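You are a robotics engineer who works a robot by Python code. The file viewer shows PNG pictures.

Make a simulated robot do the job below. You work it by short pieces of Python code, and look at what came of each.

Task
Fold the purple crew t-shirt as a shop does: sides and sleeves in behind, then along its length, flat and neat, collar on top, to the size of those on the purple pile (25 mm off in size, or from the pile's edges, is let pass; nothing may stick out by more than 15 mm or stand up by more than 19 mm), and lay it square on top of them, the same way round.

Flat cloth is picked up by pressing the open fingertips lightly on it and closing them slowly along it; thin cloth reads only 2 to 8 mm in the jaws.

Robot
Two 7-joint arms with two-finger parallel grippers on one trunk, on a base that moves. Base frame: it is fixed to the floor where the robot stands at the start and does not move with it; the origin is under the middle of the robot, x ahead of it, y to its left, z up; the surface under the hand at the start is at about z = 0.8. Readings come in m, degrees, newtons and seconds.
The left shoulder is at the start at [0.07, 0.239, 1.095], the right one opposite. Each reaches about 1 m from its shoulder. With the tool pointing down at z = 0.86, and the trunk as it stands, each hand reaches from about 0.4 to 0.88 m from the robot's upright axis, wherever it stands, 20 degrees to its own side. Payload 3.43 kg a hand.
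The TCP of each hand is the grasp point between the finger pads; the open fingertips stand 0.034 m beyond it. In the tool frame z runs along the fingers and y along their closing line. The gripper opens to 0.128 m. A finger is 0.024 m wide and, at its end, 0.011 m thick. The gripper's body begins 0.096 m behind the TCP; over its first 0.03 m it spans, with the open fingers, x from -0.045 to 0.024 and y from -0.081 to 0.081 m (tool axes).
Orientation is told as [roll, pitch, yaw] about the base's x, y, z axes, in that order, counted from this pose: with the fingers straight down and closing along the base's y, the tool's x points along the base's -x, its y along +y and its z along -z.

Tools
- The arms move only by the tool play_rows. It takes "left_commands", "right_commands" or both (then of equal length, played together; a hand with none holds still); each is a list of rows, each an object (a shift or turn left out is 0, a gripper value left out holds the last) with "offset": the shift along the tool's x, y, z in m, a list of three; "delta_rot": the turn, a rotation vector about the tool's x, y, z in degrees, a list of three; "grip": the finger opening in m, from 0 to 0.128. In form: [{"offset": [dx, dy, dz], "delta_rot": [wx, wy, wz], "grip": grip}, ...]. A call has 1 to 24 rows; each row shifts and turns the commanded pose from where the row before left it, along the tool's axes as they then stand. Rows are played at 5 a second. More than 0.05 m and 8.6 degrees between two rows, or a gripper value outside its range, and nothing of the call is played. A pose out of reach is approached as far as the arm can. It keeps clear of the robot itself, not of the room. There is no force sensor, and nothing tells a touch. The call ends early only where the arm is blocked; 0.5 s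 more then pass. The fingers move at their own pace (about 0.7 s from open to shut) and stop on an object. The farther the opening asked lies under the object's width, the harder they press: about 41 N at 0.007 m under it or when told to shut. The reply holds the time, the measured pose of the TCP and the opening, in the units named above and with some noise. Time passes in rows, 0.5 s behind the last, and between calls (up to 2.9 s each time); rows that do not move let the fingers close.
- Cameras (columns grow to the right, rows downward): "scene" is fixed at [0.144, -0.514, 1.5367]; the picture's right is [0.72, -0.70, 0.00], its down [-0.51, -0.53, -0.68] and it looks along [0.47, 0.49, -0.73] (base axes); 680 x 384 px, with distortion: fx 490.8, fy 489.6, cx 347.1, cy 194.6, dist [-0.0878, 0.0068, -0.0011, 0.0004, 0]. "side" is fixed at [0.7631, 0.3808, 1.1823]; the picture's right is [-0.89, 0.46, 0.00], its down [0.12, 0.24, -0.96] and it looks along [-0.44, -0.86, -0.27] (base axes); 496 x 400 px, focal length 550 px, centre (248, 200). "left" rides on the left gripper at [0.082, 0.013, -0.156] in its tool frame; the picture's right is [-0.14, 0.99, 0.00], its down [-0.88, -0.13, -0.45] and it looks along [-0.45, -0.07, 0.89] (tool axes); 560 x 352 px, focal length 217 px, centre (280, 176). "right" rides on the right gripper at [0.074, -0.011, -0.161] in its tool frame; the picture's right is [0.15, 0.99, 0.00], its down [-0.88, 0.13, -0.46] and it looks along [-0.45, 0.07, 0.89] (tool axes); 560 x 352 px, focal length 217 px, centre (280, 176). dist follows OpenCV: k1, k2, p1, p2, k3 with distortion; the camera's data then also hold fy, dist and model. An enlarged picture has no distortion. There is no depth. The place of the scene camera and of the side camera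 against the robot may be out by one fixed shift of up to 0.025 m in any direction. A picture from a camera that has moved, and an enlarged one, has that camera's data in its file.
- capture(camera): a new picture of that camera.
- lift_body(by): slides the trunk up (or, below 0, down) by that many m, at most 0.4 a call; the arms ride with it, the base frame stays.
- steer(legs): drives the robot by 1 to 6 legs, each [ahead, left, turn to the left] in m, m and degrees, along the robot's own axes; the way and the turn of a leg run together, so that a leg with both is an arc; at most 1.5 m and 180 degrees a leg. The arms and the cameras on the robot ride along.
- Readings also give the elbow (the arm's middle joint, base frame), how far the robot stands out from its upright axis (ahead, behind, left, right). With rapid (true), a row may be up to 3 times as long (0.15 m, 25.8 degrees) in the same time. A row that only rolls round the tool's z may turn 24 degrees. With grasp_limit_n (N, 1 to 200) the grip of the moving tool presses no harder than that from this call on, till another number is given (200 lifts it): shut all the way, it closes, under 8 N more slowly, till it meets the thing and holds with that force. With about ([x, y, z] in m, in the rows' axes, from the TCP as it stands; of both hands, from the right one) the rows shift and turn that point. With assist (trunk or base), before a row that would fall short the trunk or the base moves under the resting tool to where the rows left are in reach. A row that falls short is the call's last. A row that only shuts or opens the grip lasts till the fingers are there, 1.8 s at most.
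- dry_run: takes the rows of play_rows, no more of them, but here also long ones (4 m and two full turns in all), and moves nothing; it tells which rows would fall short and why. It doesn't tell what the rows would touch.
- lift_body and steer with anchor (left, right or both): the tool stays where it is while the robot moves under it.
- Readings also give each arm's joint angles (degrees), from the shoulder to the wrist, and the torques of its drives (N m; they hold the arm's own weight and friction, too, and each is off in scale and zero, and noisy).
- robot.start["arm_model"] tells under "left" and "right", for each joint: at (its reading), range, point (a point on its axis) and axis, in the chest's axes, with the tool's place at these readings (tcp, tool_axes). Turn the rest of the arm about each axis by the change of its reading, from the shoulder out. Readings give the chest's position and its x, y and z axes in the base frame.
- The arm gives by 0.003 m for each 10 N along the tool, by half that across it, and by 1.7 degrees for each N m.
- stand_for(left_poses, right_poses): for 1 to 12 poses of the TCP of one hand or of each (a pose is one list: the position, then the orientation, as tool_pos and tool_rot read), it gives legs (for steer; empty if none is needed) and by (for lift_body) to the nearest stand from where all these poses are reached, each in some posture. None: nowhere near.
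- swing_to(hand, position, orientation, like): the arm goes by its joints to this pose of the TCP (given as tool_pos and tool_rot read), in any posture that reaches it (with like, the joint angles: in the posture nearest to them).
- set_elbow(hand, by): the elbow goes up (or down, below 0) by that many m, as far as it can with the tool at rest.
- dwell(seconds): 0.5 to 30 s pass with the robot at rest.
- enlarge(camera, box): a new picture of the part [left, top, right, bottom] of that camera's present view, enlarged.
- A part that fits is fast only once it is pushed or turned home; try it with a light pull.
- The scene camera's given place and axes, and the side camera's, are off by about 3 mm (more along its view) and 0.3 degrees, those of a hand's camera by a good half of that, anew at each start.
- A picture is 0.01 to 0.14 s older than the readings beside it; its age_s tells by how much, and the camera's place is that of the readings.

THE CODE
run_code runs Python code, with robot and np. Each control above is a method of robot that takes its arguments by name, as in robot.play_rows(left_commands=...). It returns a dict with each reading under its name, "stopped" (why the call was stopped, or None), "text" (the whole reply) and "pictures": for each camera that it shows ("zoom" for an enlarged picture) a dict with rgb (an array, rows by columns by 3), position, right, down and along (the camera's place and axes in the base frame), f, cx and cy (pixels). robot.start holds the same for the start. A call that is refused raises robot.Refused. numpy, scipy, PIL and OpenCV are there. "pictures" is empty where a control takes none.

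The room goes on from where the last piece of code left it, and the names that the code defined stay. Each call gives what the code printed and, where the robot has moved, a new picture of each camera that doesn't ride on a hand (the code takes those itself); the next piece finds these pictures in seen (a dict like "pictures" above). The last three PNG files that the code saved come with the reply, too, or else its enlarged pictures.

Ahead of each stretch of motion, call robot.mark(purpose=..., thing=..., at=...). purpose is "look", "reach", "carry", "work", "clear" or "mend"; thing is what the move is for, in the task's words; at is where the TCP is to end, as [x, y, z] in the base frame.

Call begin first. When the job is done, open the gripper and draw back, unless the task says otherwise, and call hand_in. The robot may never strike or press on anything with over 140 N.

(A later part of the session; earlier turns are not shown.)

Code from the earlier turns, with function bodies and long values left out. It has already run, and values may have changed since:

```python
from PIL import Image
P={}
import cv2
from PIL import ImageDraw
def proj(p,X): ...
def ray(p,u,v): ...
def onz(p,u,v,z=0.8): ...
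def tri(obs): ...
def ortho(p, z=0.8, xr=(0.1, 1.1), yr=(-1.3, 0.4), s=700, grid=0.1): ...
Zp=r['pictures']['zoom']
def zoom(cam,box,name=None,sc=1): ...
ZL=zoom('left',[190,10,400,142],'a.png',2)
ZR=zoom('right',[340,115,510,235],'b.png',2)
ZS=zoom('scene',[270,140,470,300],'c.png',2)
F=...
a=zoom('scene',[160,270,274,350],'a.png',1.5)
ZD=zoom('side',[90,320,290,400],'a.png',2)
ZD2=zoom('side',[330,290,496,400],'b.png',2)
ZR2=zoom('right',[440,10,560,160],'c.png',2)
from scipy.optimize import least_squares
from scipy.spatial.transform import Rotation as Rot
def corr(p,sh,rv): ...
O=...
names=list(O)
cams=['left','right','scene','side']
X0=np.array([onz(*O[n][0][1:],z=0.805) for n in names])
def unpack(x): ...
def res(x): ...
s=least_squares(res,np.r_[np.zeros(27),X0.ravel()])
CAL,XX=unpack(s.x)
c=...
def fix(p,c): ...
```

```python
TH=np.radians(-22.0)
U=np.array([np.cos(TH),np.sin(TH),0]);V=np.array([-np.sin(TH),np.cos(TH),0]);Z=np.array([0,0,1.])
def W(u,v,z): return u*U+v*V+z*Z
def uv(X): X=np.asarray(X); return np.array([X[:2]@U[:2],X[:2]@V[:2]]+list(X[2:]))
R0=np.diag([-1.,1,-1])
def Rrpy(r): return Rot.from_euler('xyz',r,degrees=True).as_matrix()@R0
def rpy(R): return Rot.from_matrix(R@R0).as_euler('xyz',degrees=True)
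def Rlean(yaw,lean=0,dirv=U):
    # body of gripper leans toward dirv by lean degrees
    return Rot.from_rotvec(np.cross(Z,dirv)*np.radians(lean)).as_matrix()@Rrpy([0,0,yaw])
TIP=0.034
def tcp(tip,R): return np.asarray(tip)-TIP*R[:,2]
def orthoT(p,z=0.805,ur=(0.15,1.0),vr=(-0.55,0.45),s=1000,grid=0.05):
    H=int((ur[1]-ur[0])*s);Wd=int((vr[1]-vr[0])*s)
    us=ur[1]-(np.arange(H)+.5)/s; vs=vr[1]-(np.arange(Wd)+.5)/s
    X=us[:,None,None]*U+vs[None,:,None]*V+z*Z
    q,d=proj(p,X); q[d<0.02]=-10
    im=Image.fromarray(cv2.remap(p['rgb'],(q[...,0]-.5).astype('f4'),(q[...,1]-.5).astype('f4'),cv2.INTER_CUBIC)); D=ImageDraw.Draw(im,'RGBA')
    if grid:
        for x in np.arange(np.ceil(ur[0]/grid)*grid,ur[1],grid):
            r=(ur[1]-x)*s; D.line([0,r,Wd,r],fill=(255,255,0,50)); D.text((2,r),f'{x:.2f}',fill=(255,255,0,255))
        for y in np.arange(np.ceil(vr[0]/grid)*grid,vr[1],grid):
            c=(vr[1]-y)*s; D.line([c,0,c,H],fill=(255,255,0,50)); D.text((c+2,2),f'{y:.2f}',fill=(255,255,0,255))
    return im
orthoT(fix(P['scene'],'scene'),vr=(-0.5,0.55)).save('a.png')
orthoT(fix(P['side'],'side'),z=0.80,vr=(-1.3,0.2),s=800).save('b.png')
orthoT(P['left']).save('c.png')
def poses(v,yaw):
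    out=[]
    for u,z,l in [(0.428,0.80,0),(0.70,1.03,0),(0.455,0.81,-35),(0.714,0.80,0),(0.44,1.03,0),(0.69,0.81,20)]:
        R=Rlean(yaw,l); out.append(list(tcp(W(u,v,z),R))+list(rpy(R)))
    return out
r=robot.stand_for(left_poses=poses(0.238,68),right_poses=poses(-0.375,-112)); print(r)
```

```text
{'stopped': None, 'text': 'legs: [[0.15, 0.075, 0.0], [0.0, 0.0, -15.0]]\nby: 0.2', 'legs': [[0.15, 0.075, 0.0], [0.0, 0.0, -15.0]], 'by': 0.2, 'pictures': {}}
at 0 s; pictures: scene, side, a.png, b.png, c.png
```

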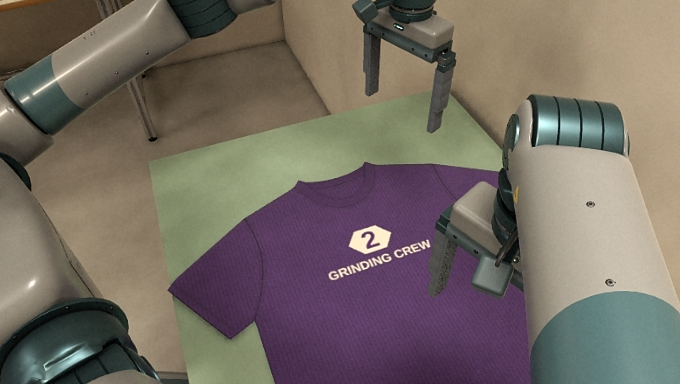

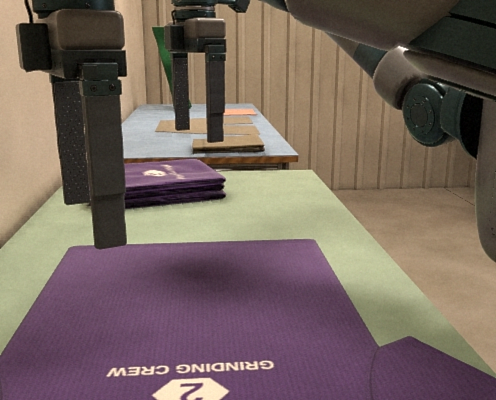

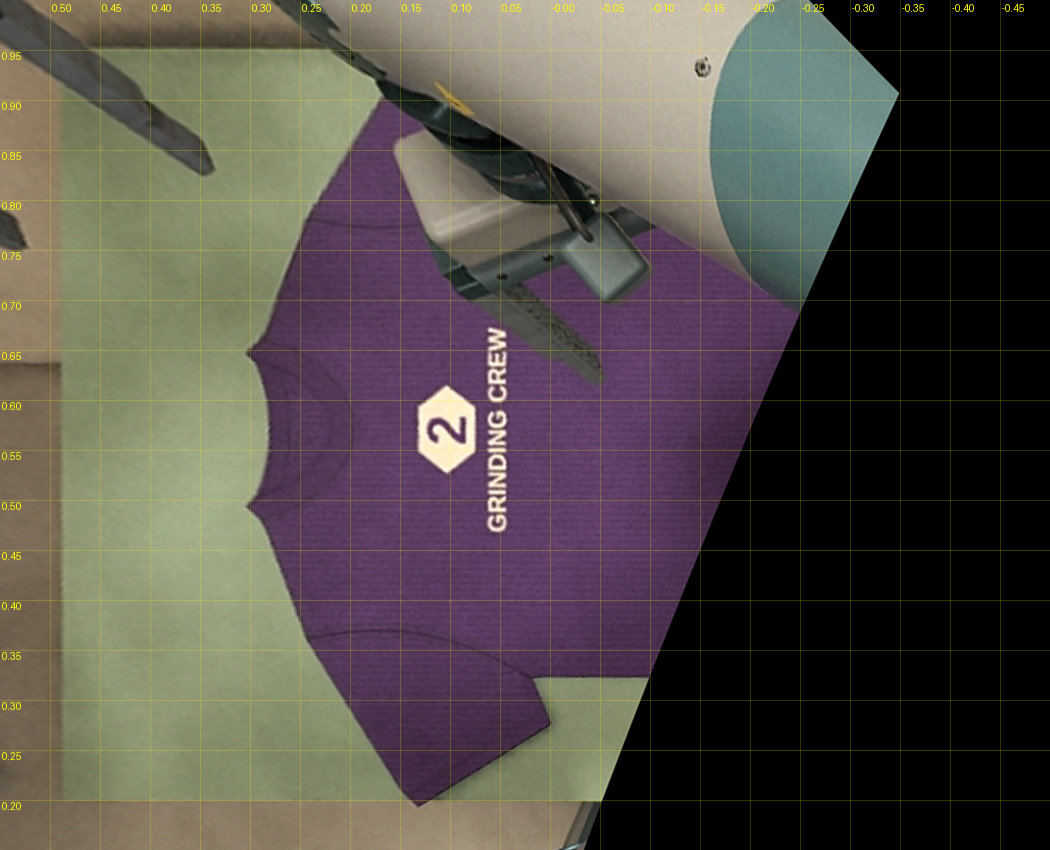

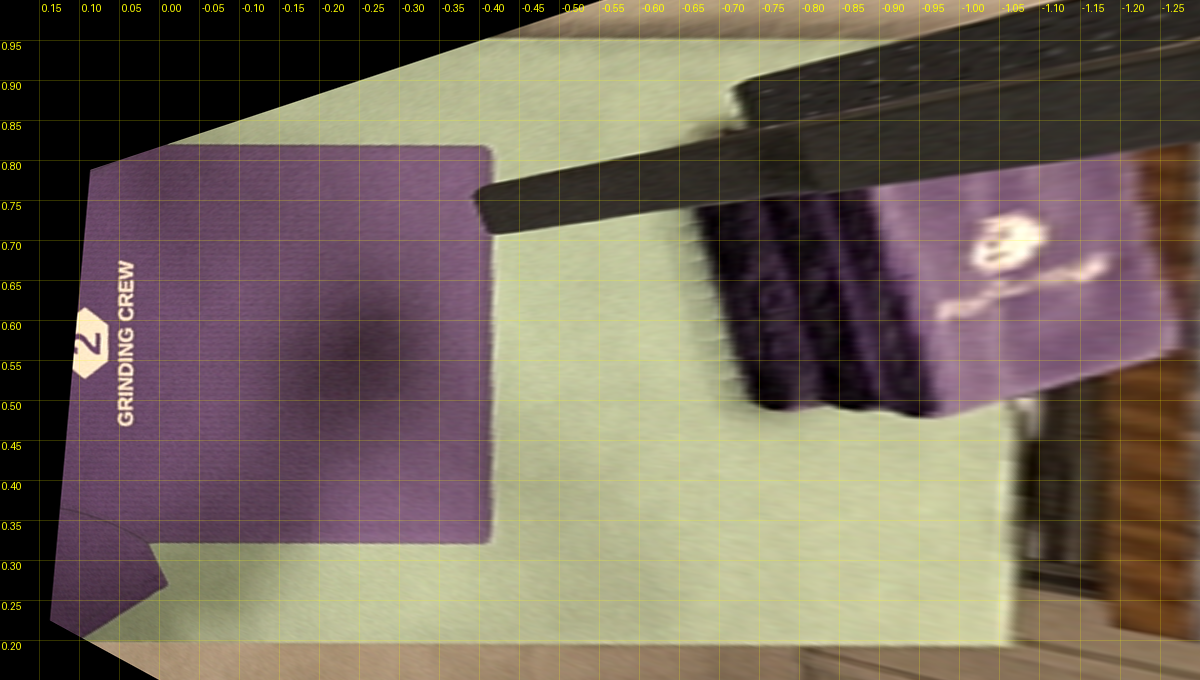

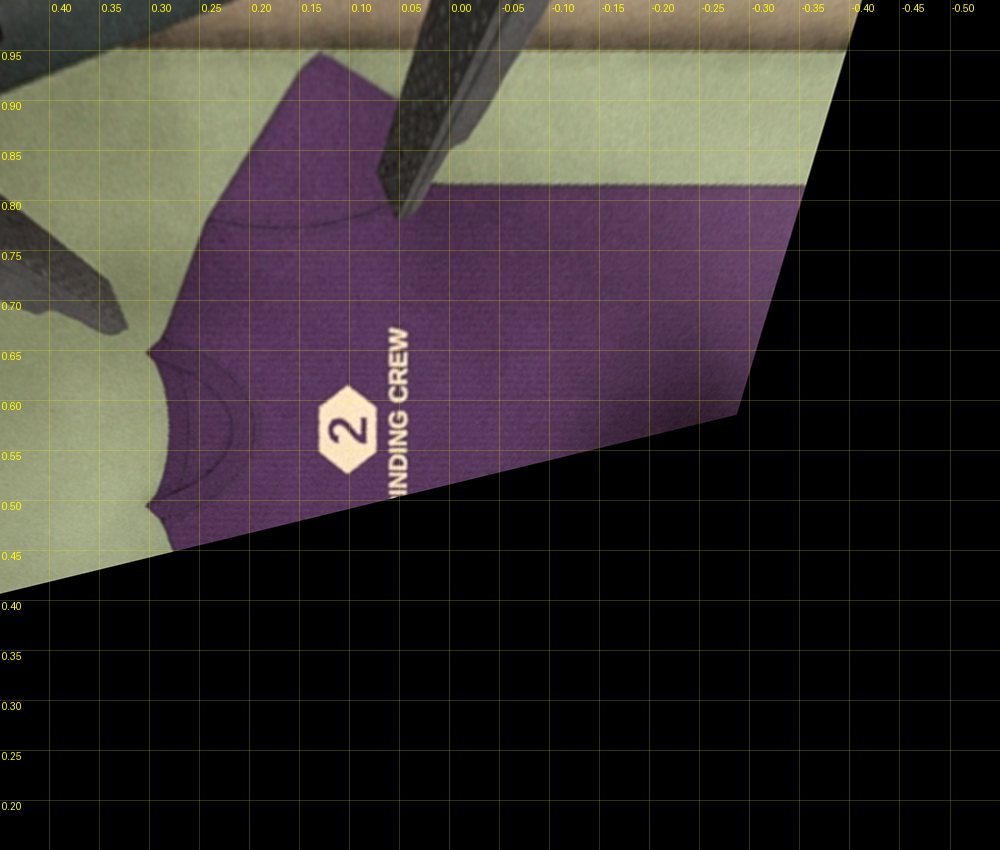

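```python
AM=robot.start['arm_model']
def fk(h,q,full=False):
    m=AM[h]; R=np.eye(3); t=np.zeros(3); pts=[];axs=[]
    for i in range(7):
        p=np.array(m['point'][i]);a=np.array(m['axis'][i]);a=a/np.linalg.norm(a)
        pts.append(R@p+t);axs.append(R@a)
        Ri=Rot.from_rotvec(a*np.radians(q[i]-m['at'][i])).as_matrix()
        t=R@(p-Ri@p)+t; R=R@Ri
    T=R@np.array(m['tcp'])+t; A=R@np.array(m['tool_axes']).T
    return (T,A,np.array(pts),np.array(axs)) if full else (T,A)
def ik(h,pos,R,q0,base,it=60):
    # base=(x,y,heading,chest z)
    Rb=Rot.from_euler('z',base[2],degrees=True).as_matrix()
    p=Rb.T@(pos-np.array([base[0],base[1],base[3]])); Rt=Rb.T@R
    rg=np.array(AM[h]['range']); q=np.array(q0,float); mid=rg.mean(1); hw=(rg[:,1]-rg[:,0])/2
    for k in range(it):
        T,A,pts,axs=fk(h,q,True)
        e=np.r_[p-T,0.3*Rot.from_matrix(Rt@A.T).as_rotvec()]
        J=np.vstack([np.cross(axs,T-pts).T,0.3*axs.T])
        Jp=J.T@np.linalg.inv(J@J.T+1e-4*np.eye(6))
        x=(q-mid)/hw; g=-0.05*x**7 if k<it-10 else 0*x
        dq=Jp@e+(np.eye(7)-Jp@J)@g
        dq*=min(1,0.2/max(1e-9,np.abs(dq).max()))
        q=np.clip(q+np.degrees(dq),rg[:,0]+2,rg[:,1]-2)
    el=Rb@pts[3]+np.array([base[0],base[1],base[3]])
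    return q,np.linalg.norm(e),el
def test(base,seq,q0=None):
    out={}
    for h in seq:
        q=np.array(AM[h]['at']) if q0 is None else q0[h]
        for pos,R in seq[h]:
            q,e,el=ik(h,pos,R,q,base)
            print(h,uv(pos).round(2),q.round(0),'err %.3f'%e,uv(el).round(2))
        out[h]=q
    return out
def sq(v,yaw):
    o=[]
    for u,z,l in [(0.428,0.80,0),(0.70,1.03,0),(0.455,0.81,-35),(0.714,0.80,0),(0.44,1.03,0),(0.69,0.81,20)]:
        R=Rlean(yaw,l); o.append((tcp(W(u,v,z),R),R))
    return o
for ub,vb,hd,cz in [(0,0,-22,1.095),(0,-0.05,-22,1.095),(0,-0.05,-22,1.25),(0,0,0,1.095)]:
    b=W(ub,vb,0); print(ub,vb,hd,cz)
    test((b[0],b[1],hd,cz),{'left':sq(0.238,68),'right':sq(-0.375,-112)})
```

```text
0 0 -22 1.095
left [0.43 0.24 0.83] [ 89.  53. -94. 135. -94.  87.  -8.] err 0.000 [0.35 0.57 1.09]
left [0.7  0.24 1.06] [ 113.   30. -100.   70.  -72.   99.  -50.] err 0.000 [0.43 0.43 1.24]
left [0.44 0.24 0.84] [  93.   56. -111.  142. -141.   89.   15.] err 0.129 [0.33 0.58 1.1 ]
left [0.71 0.24 0.83] [  94.   32. -103.   75.  -84.   81.  -47.] err 0.000 [0.45 0.44 1.12]
left [0.44 0.24 1.06] [124.  50. -98. 124. -61.  94. -17.] err 0.000 [0.31 0.55 1.26]
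left [0.7  0.24 0.84] [  94.   22. -108.   52.  -67.   97.  -62.] err 0.000 [0.48 0.37 1.12]
right [ 0.43 -0.38  0.83] [-38. 129.  13. 131. -84.  48. -34.] err 0.000 [ 0.26 -0.57  1.29]
right [ 0.7  -0.38  1.06] [-54. 145.  49.  66. -56.  87. -71.] err 0.003 [ 0.37 -0.46  1.3 ]
right [ 0.44 -0.37  0.84] [ -39.  100.   18.  142. -141.   63.   -9.] err 0.077 [ 0.14 -0.66  1.14]
right [ 0.71 -0.38  0.83] [-64. 145.  35.  71. -54.  61. -71.] err 0.044 [ 0.4  -0.47  1.23]
right [ 0.44 -0.38  1.06] [-16. 127.  27. 120. -55.  79. -50.] err 0.000 [ 0.17 -0.57  1.35]
right [ 0.7  -0.38  0.84] [-64. 145.  36.  52. -42.  85. -82.] err 0.148 [ 0.4  -0.47  1.23]
0 -0.05 -22 1.095
left [0.43 0.24 0.83] [ 88.  61. -93. 135. -94.  87. -17.] err 0.000 [0.3  0.55 1.09]
left [0.7  0.24 1.06] [ 113.   34. -100.   69.  -73.  100.  -55.] err 0.000 [0.41 0.4  1.23]
left [0.44 0.24 0.84] [  90.   69. -108.  142. -141.   83.    3.] err 0.126 [0.25 0.58 1.08]
left [0.71 0.24 0.83] [  94.   36. -101.   75.  -85.   82.  -52.] err 0.000 [0.43 0.42 1.11]
left [0.44 0.24 1.06] [125.  57. -98. 123. -62.  97. -23.] err 0.000 [0.28 0.53 1.24]
left [0.7  0.24 0.84] [  94.   25. -109.   51.  -68.   98.  -66.] err 0.000 [0.47 0.35 1.12]
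right [ 0.43 -0.38  0.83] [-44. 134.  21. 133. -86.  47. -24.] err 0.000 [ 0.3  -0.59  1.3 ]
right [ 0.7  -0.38  1.06] [-57. 145.  58.  68. -60.  90. -63.] err 0.015 [ 0.38 -0.51  1.28]
right [ 0.44 -0.37  0.84] [ -51.  114.   25.  142. -148.   65.   10.] err 0.117 [ 0.23 -0.67  1.19]
right [ 0.71 -0.38  0.83] [-64. 145.  40.  74. -57.  61. -63.] err 0.067 [ 0.4  -0.52  1.23]
right [ 0.44 -0.38  1.06] [-23. 129.  37. 122. -55.  78. -42.] err 0.000 [ 0.2  -0.61  1.35]
right [ 0.7  -0.38  0.84] [-64. 145.  40.  57. -44.  84. -75.] err 0.159 [ 0.4  -0.52  1.23]
0 -0.05 -22 1.25
left [0.43 0.24 0.83] [  69.   58.  -97.  127. -114.   78.  -18.] err 0.000 [0.3  0.54 1.15]
left [0.7  0.24 1.06] [ 96.  38. -94.  78. -85.  91. -50.] err 0.000 [0.42 0.43 1.29]
left [0.44 0.24 0.84] [  47.   64.  -90.  142. -162.   79.   -2.] err 0.038 [0.23 0.56 1.1 ]
left [0.71 0.24 0.83] [  73.   33.  -88.   68. -101.   79.  -55.] err 0.000 [0.43 0.4  1.14]
left [0.44 0.24 1.06] [ 95.  60. -87. 132. -83.  94. -18.] err 0.000 [0.31 0.55 1.27]
left [0.7  0.24 0.84] [ 78.  21. -98.  40. -82.  92. -71.] err 0.000 [0.47 0.32 1.16]
right [ 0.43 -0.38  0.83] [ -64.  143.   15.  126. -115.   31.   -1.] err 0.022 [ 0.39 -0.54  1.38]
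right [ 0.7  -0.38  1.06] [-64. 145.  48.  77. -61.  71. -61.] err 0.006 [ 0.4  -0.51  1.39]
right [ 0.44 -0.37  0.84] [ -64.  129.   19.  142. -162.   67.   38.] err 0.122 [ 0.33 -0.62  1.35]
right [ 0.71 -0.38  0.83] [ -64.  145.   -3.   77. -162.  -29.   73.] err 0.286 [ 0.39 -0.53  1.38]
right [ 0.44 -0.38  1.06] [ -30.  145.  -12.  129. -162.  -23.   70.] err 0.212 [ 0.27 -0.54  1.54]
right [ 0.7  -0.38  0.84] [ -64.  145.   -5.   60. -162.  -59.   76.] err 0.337 [ 0.39 -0.53  1.38]
0 0 0 1.095
left [0.43 0.24 0.83] [ 91.  25. -96. 118. -91.  85. -20.] err 0.000 [0.28 0.54 1.1 ]
left [0.7  0.24 1.06] [108.  -9. -95.  29. -74. 102. -73.] err 0.000 [0.38 0.3  1.22]
left [0.44 0.24 0.84] [  93.   30. -107.  140. -136.   80.    6.] err 0.000 [0.26 0.57 1.1 ]
left [0.71 0.24 0.83] [  91.   -6. -100.   39.  -81.   84.  -68.] err 0.000 [0.39 0.34 1.1 ]
left [0.44 0.24 1.06] [119.  24. -95. 107. -63.  89. -30.] err 0.000 [0.25 0.52 1.29]
left [0.7  0.24 0.84] [  90.  -16. -106.   15.  -70.  104.  -80.] err 0.040 [0.4  0.23 1.08]
right [ 0.43 -0.38  0.83] [ 26. 118. -54. 140. -92.  55. -36.] err 0.000 [ 0.24 -0.58  1.26]
right [ 0.7  -0.38  1.06] [-19. 122.  14.  84. -59.  86. -66.] err 0.000 [ 0.38 -0.49  1.31]
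right [ 0.44 -0.37  0.84] [  64.  127.  -98.  142. -149.   50.  -14.] err 0.154 [ 0.09 -0.61  1.19]
right [ 0.71 -0.38  0.83] [ 63.  77. -60.  90. -96.  93. -57.] err 0.000 [ 0.41 -0.53  1.05]
right [ 0.44 -0.38  1.06] [ 49. 115. -25. 129. -60. 100. -42.] err 0.000 [ 0.2  -0.6   1.23]
right [ 0.7  -0.38  0.84] [ 75.  69. -73.  72. -87. 109. -64.] err 0.000 [ 0.46 -0.49  1.06]
at 0 s; pictures: none, as the robot has not moved
```

```python
from scipy.spatial.transform import Slerp
LAST=dict(robot.start)
CMD={h:(np.array(LAST[h+'_tool_pos']),Rrpy(LAST[h+'_tool_rot'])) for h in('left','right')}
def mkrows(start,ps):
    p,R=start; rows=[]
    for q in ps:
        p1,R1=q[0],q[1]
        row={'offset':[float(x) for x in R.T@(p1-p)],'delta_rot':[float(x) for x in np.degrees(Rot.from_matrix(R.T@R1).as_rotvec())]}
        if len(q)>2 and q[2] is not None: row['grip']=float(q[2])
        rows.append(row); p,R=p1,R1
    return rows
def emu(ps,base):
    Rb=Rot.from_euler('z',base[2],degrees=True).as_matrix()
    return [(Rb.T@(q[0]-np.array([base[0],base[1],base[3]])),Rb.T@q[1]) for q in ps]
def sq(v,yaw,ln=-20,lf=12):
    o=[]
    for u,z,l in [(0.428,0.80,0),(0.70,1.03,0),(0.455,0.81,ln),(0.714,0.80,0),(0.44,1.03,0),(0.69,0.81,lf)]:
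        R=Rlean(yaw,l); o.append((tcp(W(u,v,z),R),R))
    return o
for ub,vb,hd,dz in [(0,0,0,0),(0,0,-11,0),(0,0,-11,0.1),(0,-0.03,-22,0.1)]:
    b=W(ub,vb,0); base=(b[0],b[1],hd,dz)
    r=robot.dry_run(left_commands=mkrows(CMD['left'],emu(sq(0.238,68),base)),right_commands=mkrows(CMD['right'],emu(sq(-0.375,-112),base)))
    print(base,r['text'])
```

```text
(np.float64(0.0), np.float64(0.0), 0, 0) right hand would fall short: row 3 (row 3: joint 4 at its end (1 is at the shoulder); short by 0.049 m and 3.0 degrees; another posture of the arm reaches the last pose; with assist the robot looks for a place from which the rows are in reach)
(np.float64(0.0), np.float64(0.0), -11, 0) right hand would fall short: row 3 (row 3: joint 4 at its end (1 is at the shoulder); short by 0.024 m and 2.0 degrees; another posture of the arm reaches the last pose; with assist the robot looks for a place from which the rows are in reach)
(np.float64(0.0), np.float64(0.0), -11, 0.1) every row is in reach
(np.float64(-0.01123819780247736), np.float64(-0.027815515637003622), -22, 0.1) right hand would fall short: row 4, 5, 6 (row 4: joint 1, 2 at its end (1 is at the shoulder); short by 0.069 m and 5.0 degrees; another posture of the arm reaches the last pose; with assist the robot looks for a place from which the rows are in reach)
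at 0 s; pictures: scene, side
```

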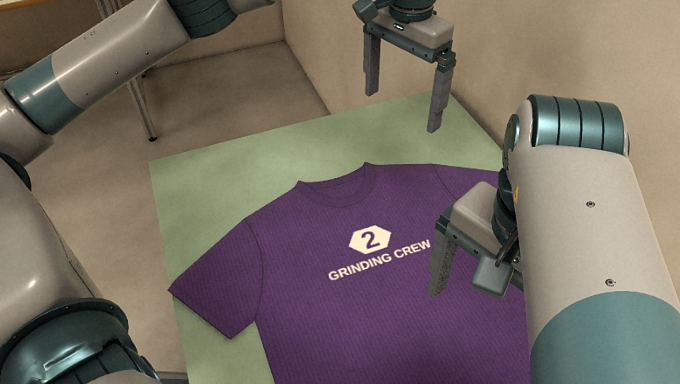

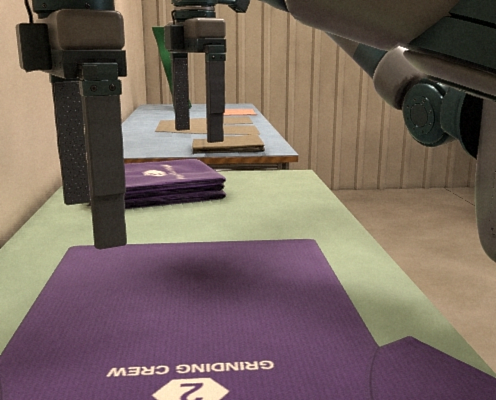

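```python
def upd(r,reset=False):
    global LAST
    LAST=r
    for h in('left','right'):
        p=np.array(r[h+'_tool_pos']);R=Rrpy(r[h+'_tool_rot'])
        if reset: CMD[h]=(p,R)
        tip=p+TIP*R[:,2]
        print(h,'tip uvz',uv(tip).round(4),'rot',r[h+'_tool_rot'],'w',r[h+'_width'],'err mm',(1000*uv(p-CMD[h][0])).round(1),'\n   q',r[h+'_joint angles'],'tq',r[h+'_joint torques'])
    print('t',r['t'],'stopped',r['stopped'],'base',r['robot x, y, heading'],'chest',r['chest position'])
def cap(c): return fix(robot.capture(camera=c)['pictures'][c],c)
def save(p,name,sc=2):
    im=Image.fromarray(p['rgb']); im.resize((int(im.width*sc),int(im.height*sc)),Image.LANCZOS).save(name)
robot.mark(purpose='reach',thing='purple crew t-shirt, near side',at=[float(x) for x in W(0.428,-0.375,0.835)])
r=robot.steer(legs=[[0,0,-12]]); upd(r,True)
R1=cap('right')
r=robot.lift_body(by=0.1); upd(r,True)
R2=cap('right'); L2=cap('left')
save(R1,'a.png');save(R2,'b.png')
```

```text
left tip uvz [0.6734 0.0333 1.0371] rot [0.1, 0.1, -12.2] w 0.128 err mm [0. 0. 0.] 
   q [105.5, -2.9, -80.4, 55.5, -82.0, 105.9, -119.2] tq [27.43, 2.71, 6.74, -1.59, -0.07, -0.13, 0.06]
right tip uvz [ 0.4939 -0.3415  1.0496] rot [0.1, 0.1, -12.1] w 0.128 err mm [0. 0. 0.] 
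   q [-8.3, 122.5, 23.3, 117.9, -55.8, 85.7, -144.4] tq [11.25, 17.18, 6.07, -6.21, -0.22, 0.22, -0.09]
t 1.3 stopped None base [0.0013, -0.001, -12.1] chest [0.0042, -0.0023, 1.0945]
left tip uvz [0.6731 0.032  1.1367] rot [0.2, 0.1, -12.2] w 0.128 err mm [0. 0. 0.] 
   q [105.5, -2.9, -80.4, 55.8, -81.9, 105.7, -119.0] tq [28.14, 3.11, 6.91, -1.34, -0.07, 0.11, 0.07]
right tip uvz [ 0.494  -0.3422  1.1491] rot [0.1, 0.1, -12.1] w 0.128 err mm [0. 0. 0.] 
   q [-8.2, 122.4, 23.2, 118.0, -55.8, 85.6, -144.3] tq [10.64, 18.55, 6.79, -5.53, 0.02, 0.15, 0.0]
t 3.2 stopped None base [0.0013, -0.0011, -12.1] chest [0.0041, -0.0035, 1.1949]
at 3 s; pictures: scene, side, a.png, b.png
```

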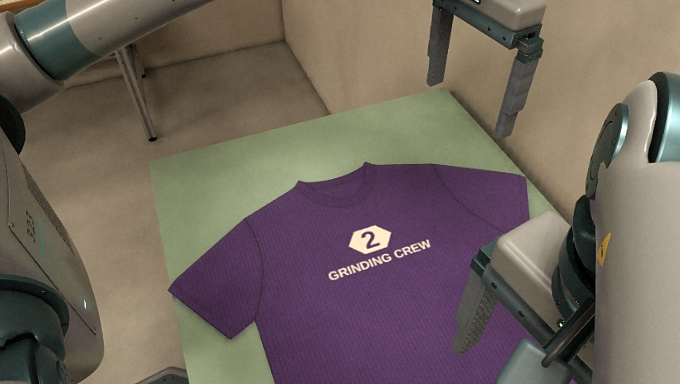

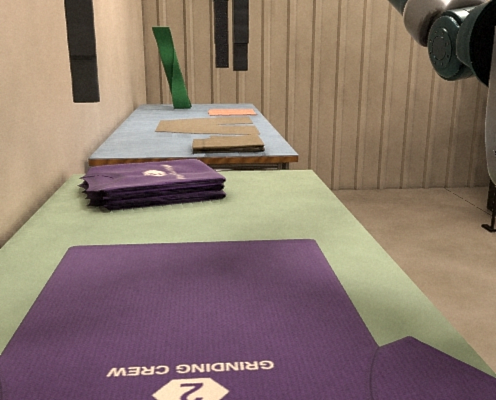

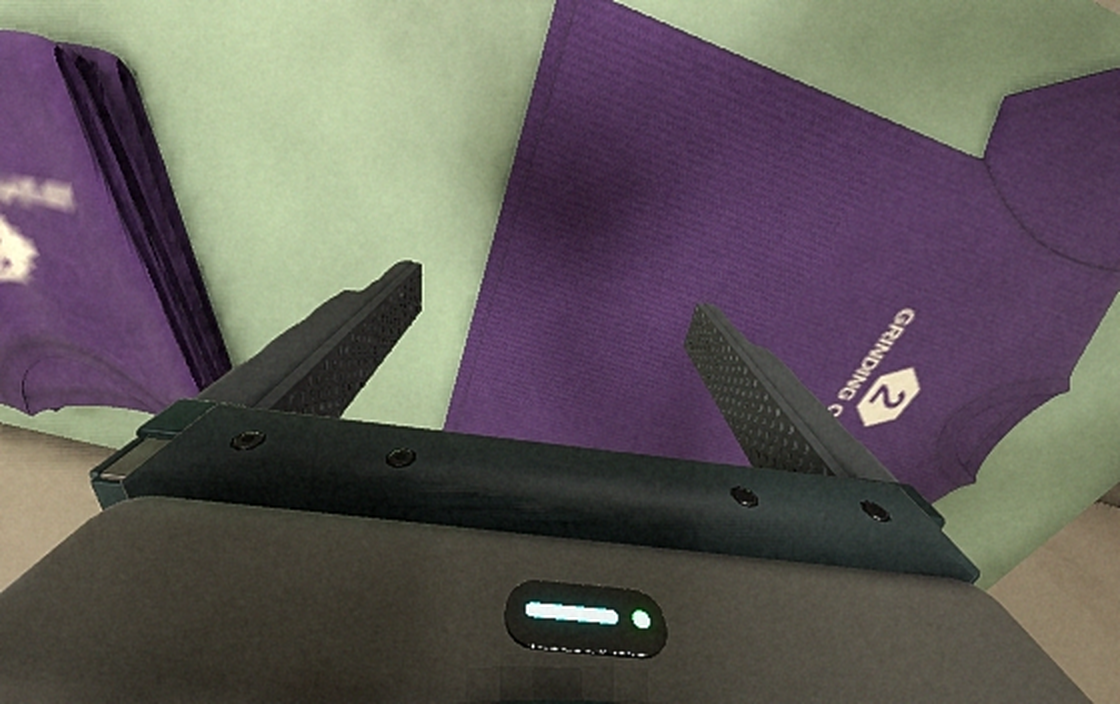

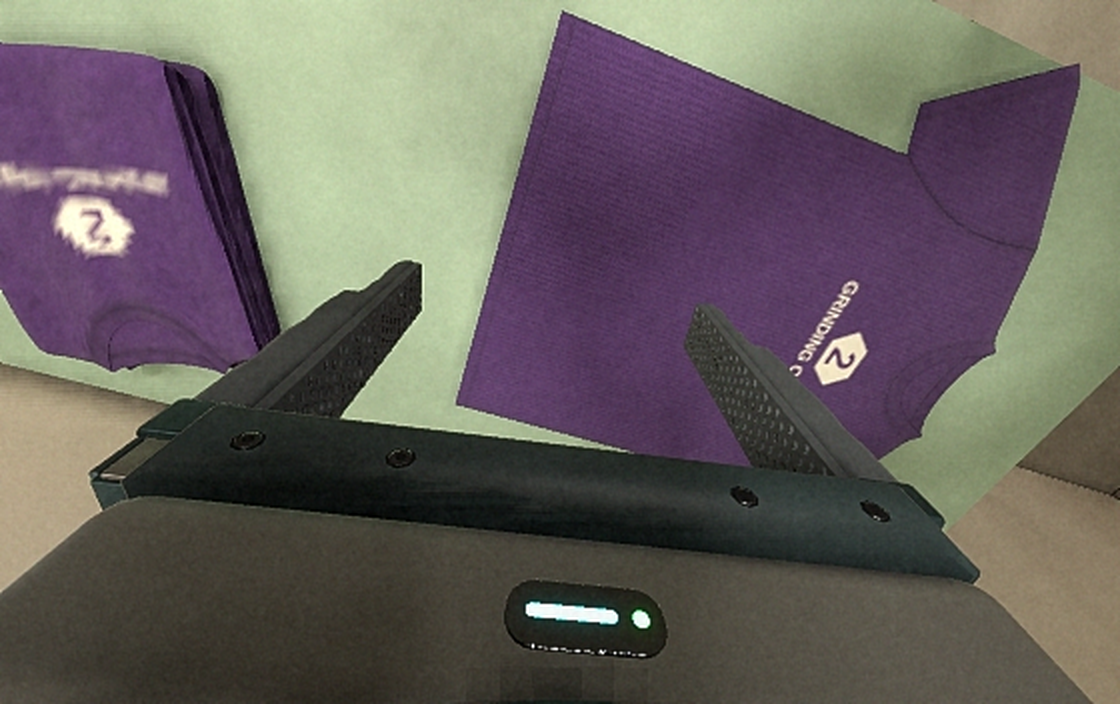

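```python
ZPr=zoom('right',[0,10,170,200])
ZPs=fix(zoom('side',[70,140,236,230],'c.png',2),'side')
ortho(ZPr,z=0.853,xr=(0.1,0.58),yr=(-1.25,-0.78),s=1800,grid=0.05).save('a.png')
ortho(ZPs,z=0.853,xr=(0.1,0.58),yr=(-1.25,-0.78),s=1800,grid=0.05).save('b.png')
print(uv(onz(R2,563/2,12/2,0.803)),uv(onz(R2,457/2,403/2,0.803)),uv(onz(R2,1080/2,64/2,0.801)),uv(onz(R2,997/2,353/2,0.805)))
```

```text
[ 0.32205233 -0.39455575  0.803     ] [ 0.81443471 -0.39622895  0.803     ] [0.19170318 0.1361927  0.801     ] [0.49424846 0.30540257 0.805     ]
at 3 s; pictures: c.png, a.png, b.png
```

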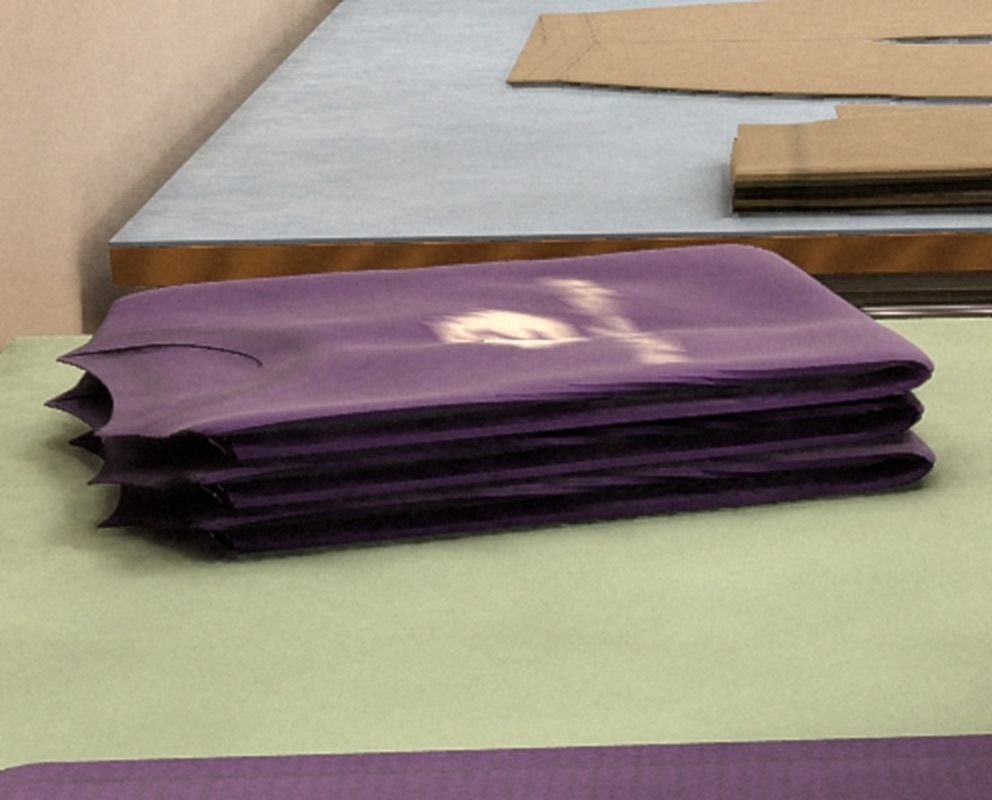

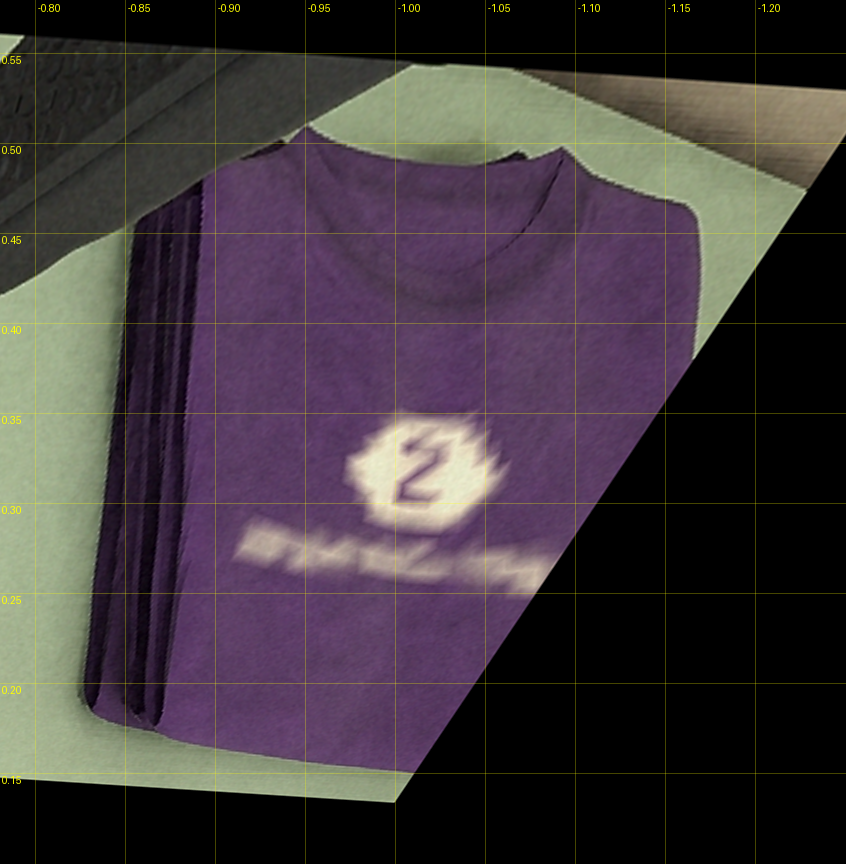

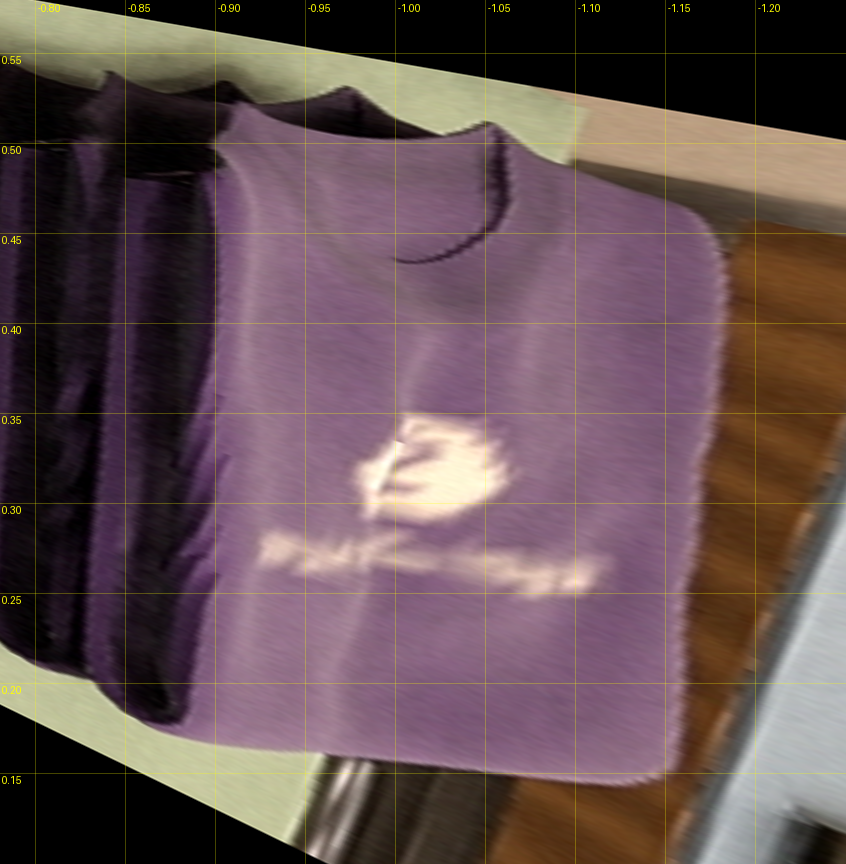

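```python
def tipof(h): p,R=CMD[h]; return p+TIP*R[:,2]
def ease(n,k=0.5):
    t=np.arange(1,n+1)/n; return (1-k)*t+k*(t*t*(3-2*t))
def seg(a,b,n,g0=None,g1=None,k=0.5,arc=0):
    # a,b = (tip,R)
    S=Slerp([0,1],Rot.from_matrix([a[1],b[1]])); out=[]
    for s in ease(n,k):
        s=min(1,max(0,s)); R=S(s).as_matrix(); t=a[0]+(b[0]-a[0])*s+Z*arc*4*s*(1-s)
        out.append((tcp(t,R),R,None if g1 is None else (g1 if g0 is None else g0+(g1-g0)*s)))
    return out
def play(L=None,Rr=None,dry=False,**kw):
    a={}
    if L: a['left_commands']=mkrows(CMD['left'],L)
    if Rr: a['right_commands']=mkrows(CMD['right'],Rr)
    if dry:
        t=robot.dry_run(**a)['text']; print('dry:',t); return 'every row' in t
    r=robot.play_rows(**a,**kw)
    if L: CMD['left']=(L[-1][0],L[-1][1])
    if Rr: CMD['right']=(Rr[-1][0],Rr[-1][1])
    upd(r); 
    if r['stopped']: print(r['text'])
    return r
U0=0.571; AF=0.1415; VL=0.245; VR=-0.378; G0=0.055
RL=Rlean(68);RR=Rlean(-112)
L=seg((tipof('left'),CMD['left'][1]),(W(U0-AF,VL,0.825),RL),16,0.128,G0,arc=0.03)
Rr=seg((tipof('right'),CMD['right'][1]),(W(U0-AF,VR,0.825),RR),16,0.128,G0,arc=0.03)
if play(L,Rr,dry=True):
    robot.mark(purpose='reach',thing='purple crew t-shirt, near side fold line',at=[float(x) for x in L[-1][0]])
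    r=play(L,Rr)
    A=cap('left');B=cap('right');save(A,'a.png');save(B,'b.png')
```

```text
dry: every row is in reach
left tip uvz [0.4281 0.2463 0.8266] rot [-0.1, -0.2, 67.9] w 0.055 err mm [-1.5  1.2  1.6] 
   q [84.0, 41.6, -99.9, 127.1, -102.4, 81.9, -13.1] tq [19.4, 1.48, 7.72, 0.92, -0.22, 0.04, 0.0]
right tip uvz [ 0.4283 -0.3782  0.827 ] rot [0.2, -0.1, -111.8] w 0.055 err mm [-1.3 -0.1  2. ] 
   q [-30.3, 109.6, -2.4, 135.1, -103.0, 54.2, -26.0] tq [10.34, 17.45, 4.95, 0.54, 0.0, 0.12, -0.06]
t 7.9 stopped None base [0.0013, -0.0011, -12.1] chest [0.0034, -0.0018, 1.1942]
at 8 s; pictures: scene, side, a.png, b.png
```

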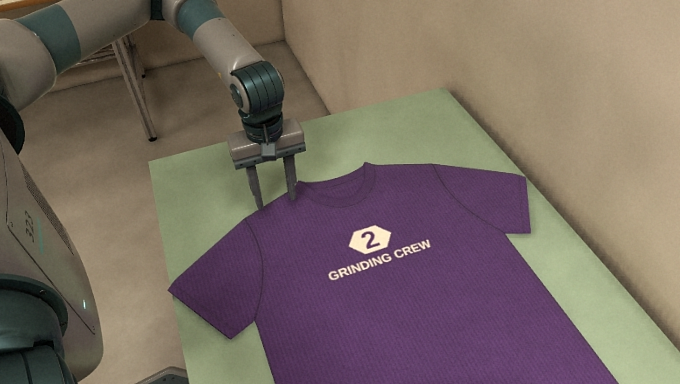

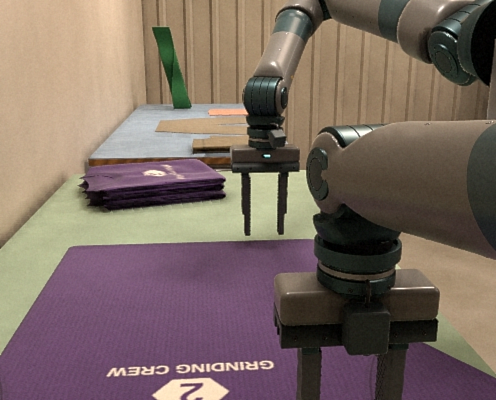

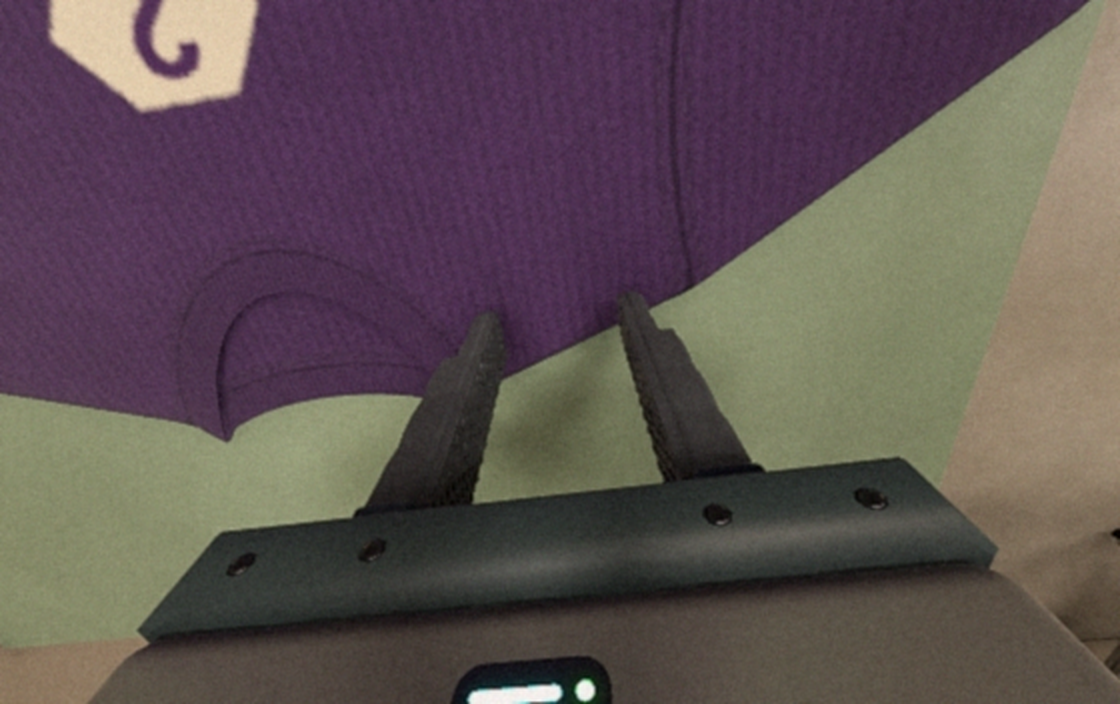

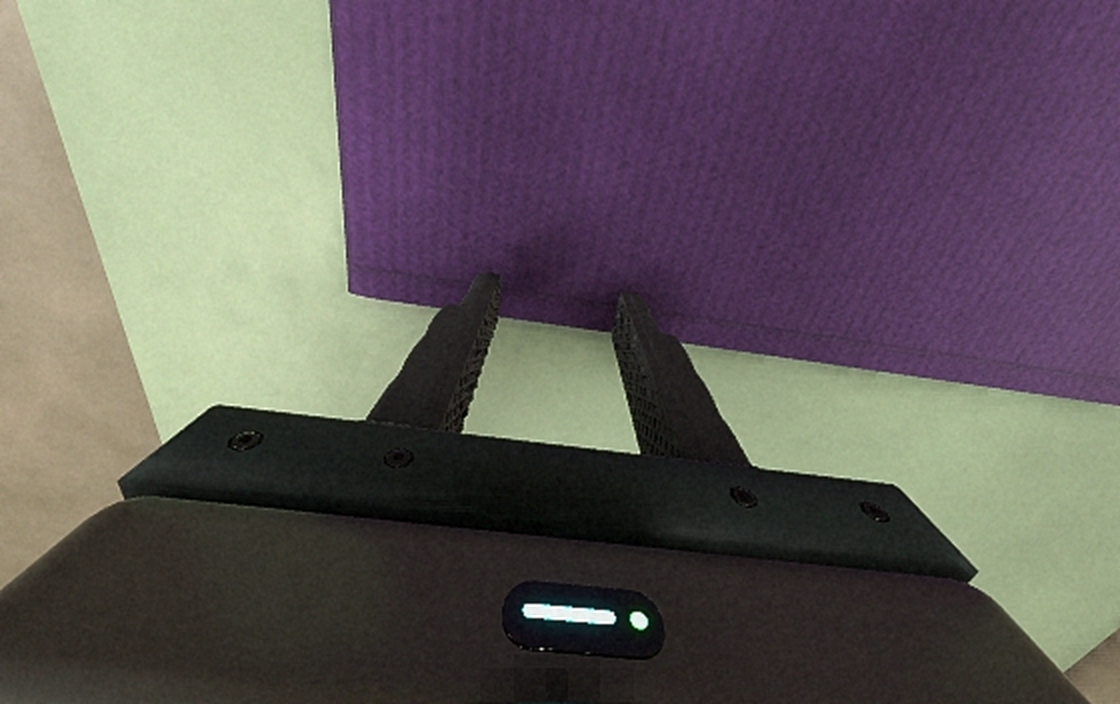

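```python
print(tri([(A,227/2,441/2),(ZL,413.5,315),(fix(ZS,'scene'),328.5,52.3)]))
print(tri([(A,142/2,111/2),(ZL,174.5,44.5),(ZR,243.5,172.5)]))
print(tri([(A,243/2,94/2),(ZL,212.5,98.5),(ZR,248.5,209.5)]))
X,e=tri([(B,349/2,292/2),(R2,563/2,12/2)]);print(uv(X),e, uv(onz(B,349/2,292/2,0.803)), uv(onz(B,560/2,322/2,0.806)))
print(uv(onz(A,560/2,351/2,0.805)))
for p,h in((A,'left'),(B,'right')):
    print(h,uv(p['position']), proj(p,tipof(h)+0.0275*U-0.012*V)[0]*2,proj(p,tipof(h)+0.0275*U+0.012*V)[0]*2)
```

```text
(array([0.71499683, 0.03990899, 0.80248657]), [array([-0.6,  1.3]), array([-0.2,  0.3]), array([-0.3,  1.6])])
(array([ 0.54091475, -0.09777265,  0.82986095]), [array([ 24.7, -43.3]), array([ 8.5, 22.7]), array([16.4, 31.6])])
(array([ 0.5570149 , -0.08421024,  0.80383212]), [array([-1.5,  0.8]), array([0.1, 0.1]), array([ 0.1, -1.8])])
[ 0.32198646 -0.39376497  0.80715281] [array([0.9, 0.6]), array([ 0.4, -0.4])] [ 0.31924892 -0.39498968  0.803     ] [ 0.43143753 -0.39406602  0.806     ]
[0.43195969 0.26944941 0.805     ]
left [0.41534177 0.16230844 1.0155    ] [496.00118675 309.2434693 ] [506.3116777  353.87953666]
right [ 0.41662104 -0.30320956  1.0207    ] [612.045608  336.6788115] [622.44452511 291.32577844]
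at 8 s; pictures: none, as the robot has not moved
```

```python
ZG=0.8005
L=seg((tipof('left'),RL),(W(U0-AF,VL,ZG),RL),3,G0,G0)
Rr=seg((tipof('right'),RR),(W(U0-AF,VR,ZG),RR),3,G0,G0)
robot.mark(purpose='reach',thing='purple crew t-shirt, near side fold line',at=[float(x) for x in L[-1][0]])
r0=LAST
r=play(L,Rr)
def force(r,r0,h):
    T,A_,pts,axs=fk(h,r[h+'_joint angles'],True)
    J=np.cross(axs,T-pts); d=np.array(r[h+'_joint torques'])-np.array(r0[h+'_joint torques'])
    return -np.linalg.lstsq(J,d,rcond=None)[0]
for h in('left','right'): print(h,force(r,r0,h).round(1))
A=cap('left');B=cap('right');save(A,'a.png');save(B,'b.png')
```

```text
left tip uvz [0.4286 0.2462 0.8028] rot [-0.1, -0.2, 67.9] w 0.055 err mm [-1.   1.   2.3] 
   q [82.5, 41.1, -102.2, 125.9, -105.2, 79.7, -13.1] tq [18.74, 1.68, 6.48, 1.48, -0.19, -0.21, 0.05]
right tip uvz [ 0.4277 -0.3781  0.8032] rot [0.1, -0.2, -111.7] w 0.055 err mm [-1.9  0.1  2.7] 
   q [-37.6, 109.1, 1.4, 133.9, -106.8, 52.8, -24.0] tq [10.42, 15.01, 4.61, 0.5, -0.11, -0.22, 0.0]
t 8.9 stopped None base [0.0013, -0.0011, -12.1] chest [0.0033, -0.0018, 1.1946]
left [ 1.4 -0.5  1.2]
right [-2.7 -2.9  6.6]
at 9 s; pictures: scene, side, a.png, b.png
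```

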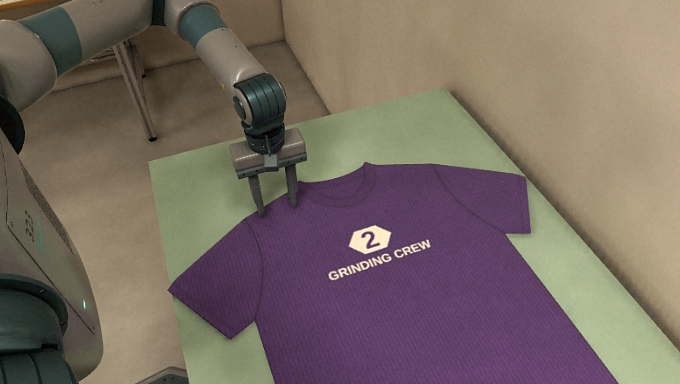

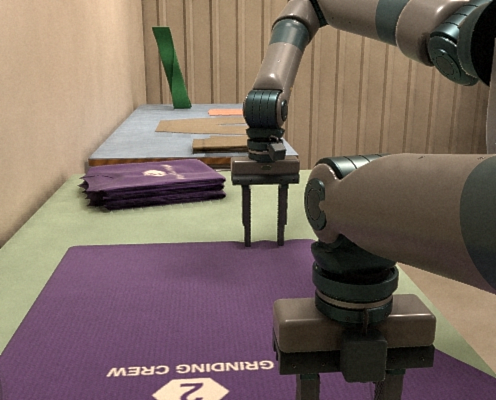

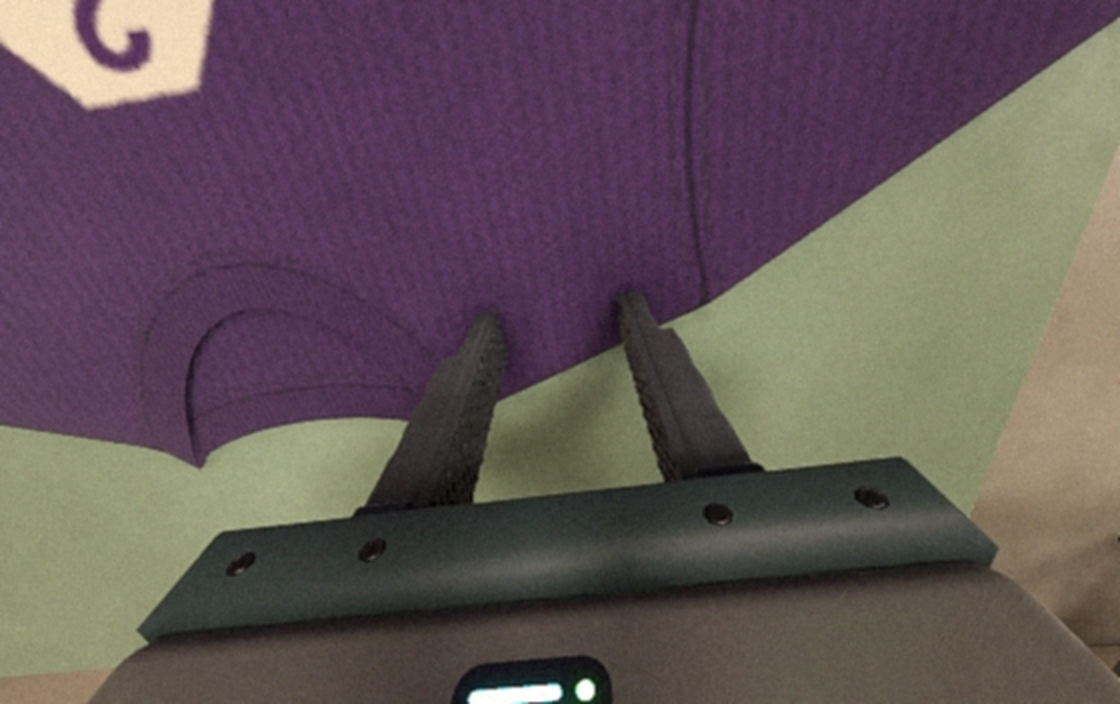

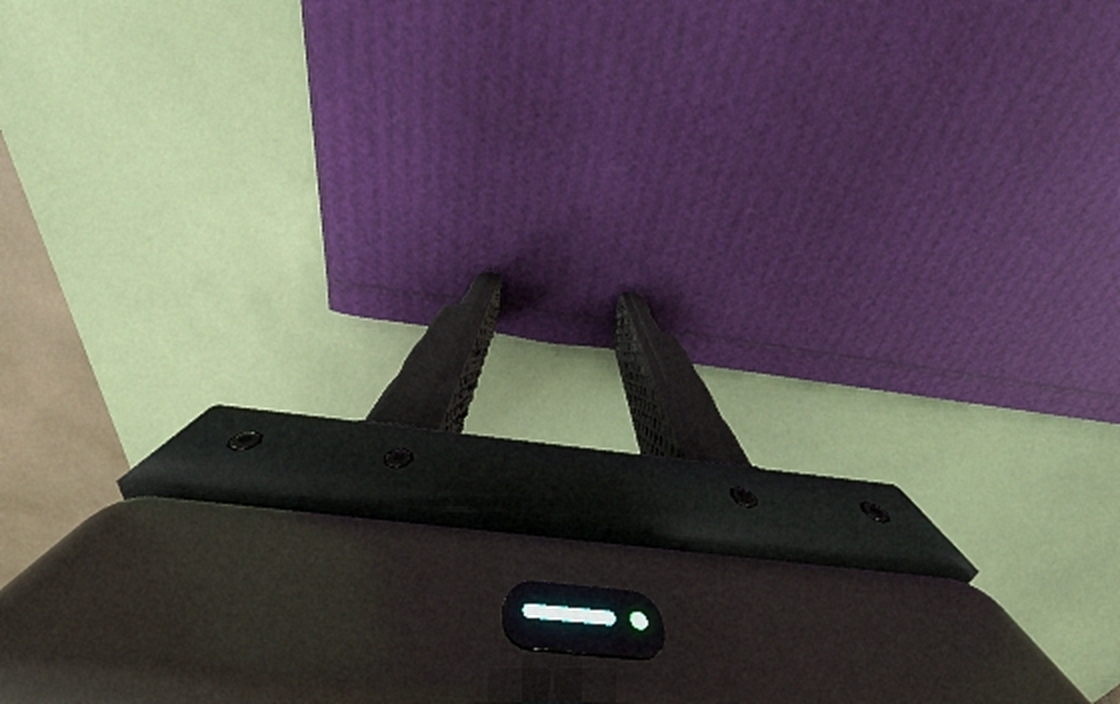

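```python
def pinch(t0,R,dirv,g0,press=0.002,n=9,drift=None):
    out=[(tcp(t0-Z*press,R),R,g0)]
    drift=(g0-0.007)/2 if drift is None else drift
    for i in range(1,n+1):
        g=g0*(1-i/n); s=min(1,(g0-g)/(g0-0.007))
        out.append((tcp(t0-Z*press+dirv*drift*s,R),R,g))
    out.append(out[-1])
    return out
L=pinch(tipof('left'),RL,U,G0);Rr=pinch(tipof('right'),RR,U,G0)
robot.mark(purpose='reach',thing='purple crew t-shirt, pinch on the near fold line',at=[float(x) for x in L[-1][0]])
r=play(L,Rr)
for h in('left','right'): print(h,force(r,r0,h).round(1))
A=cap('left');B=cap('right');save(A,'a.png');save(B,'b.png')
zoom('side',[200,195,330,290],'c.png',2)
```

```text
left tip uvz [0.4523 0.2458 0.8025] rot [-0.1, 0.1, 68.1] w 0.0039 err mm [-1.3  0.9  4. ] 
   q [82.6, 39.9, -101.4, 121.5, -103.7, 79.2, -16.2] tq [18.36, 2.13, 5.58, 0.64, -0.46, 0.18, 0.17]
right tip uvz [ 0.4513 -0.3776  0.8028] rot [0.0, -0.3, -112.0] w 0.0059 err mm [-2.2  0.6  4.3] 
   q [-42.1, 111.8, 5.7, 130.2, -103.4, 50.7, -25.7] tq [10.29, 14.06, 3.99, -1.64, -0.47, -0.05, -0.09]
t 16.4 stopped None base [0.0013, -0.0011, -12.1] chest [0.0024, -0.0013, 1.1945]
left [ 0.1 -1.7  3.5]
right [-4.9  0.4 10.6]
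at 16 s; pictures: scene, side, a.png, b.png, c.png
```

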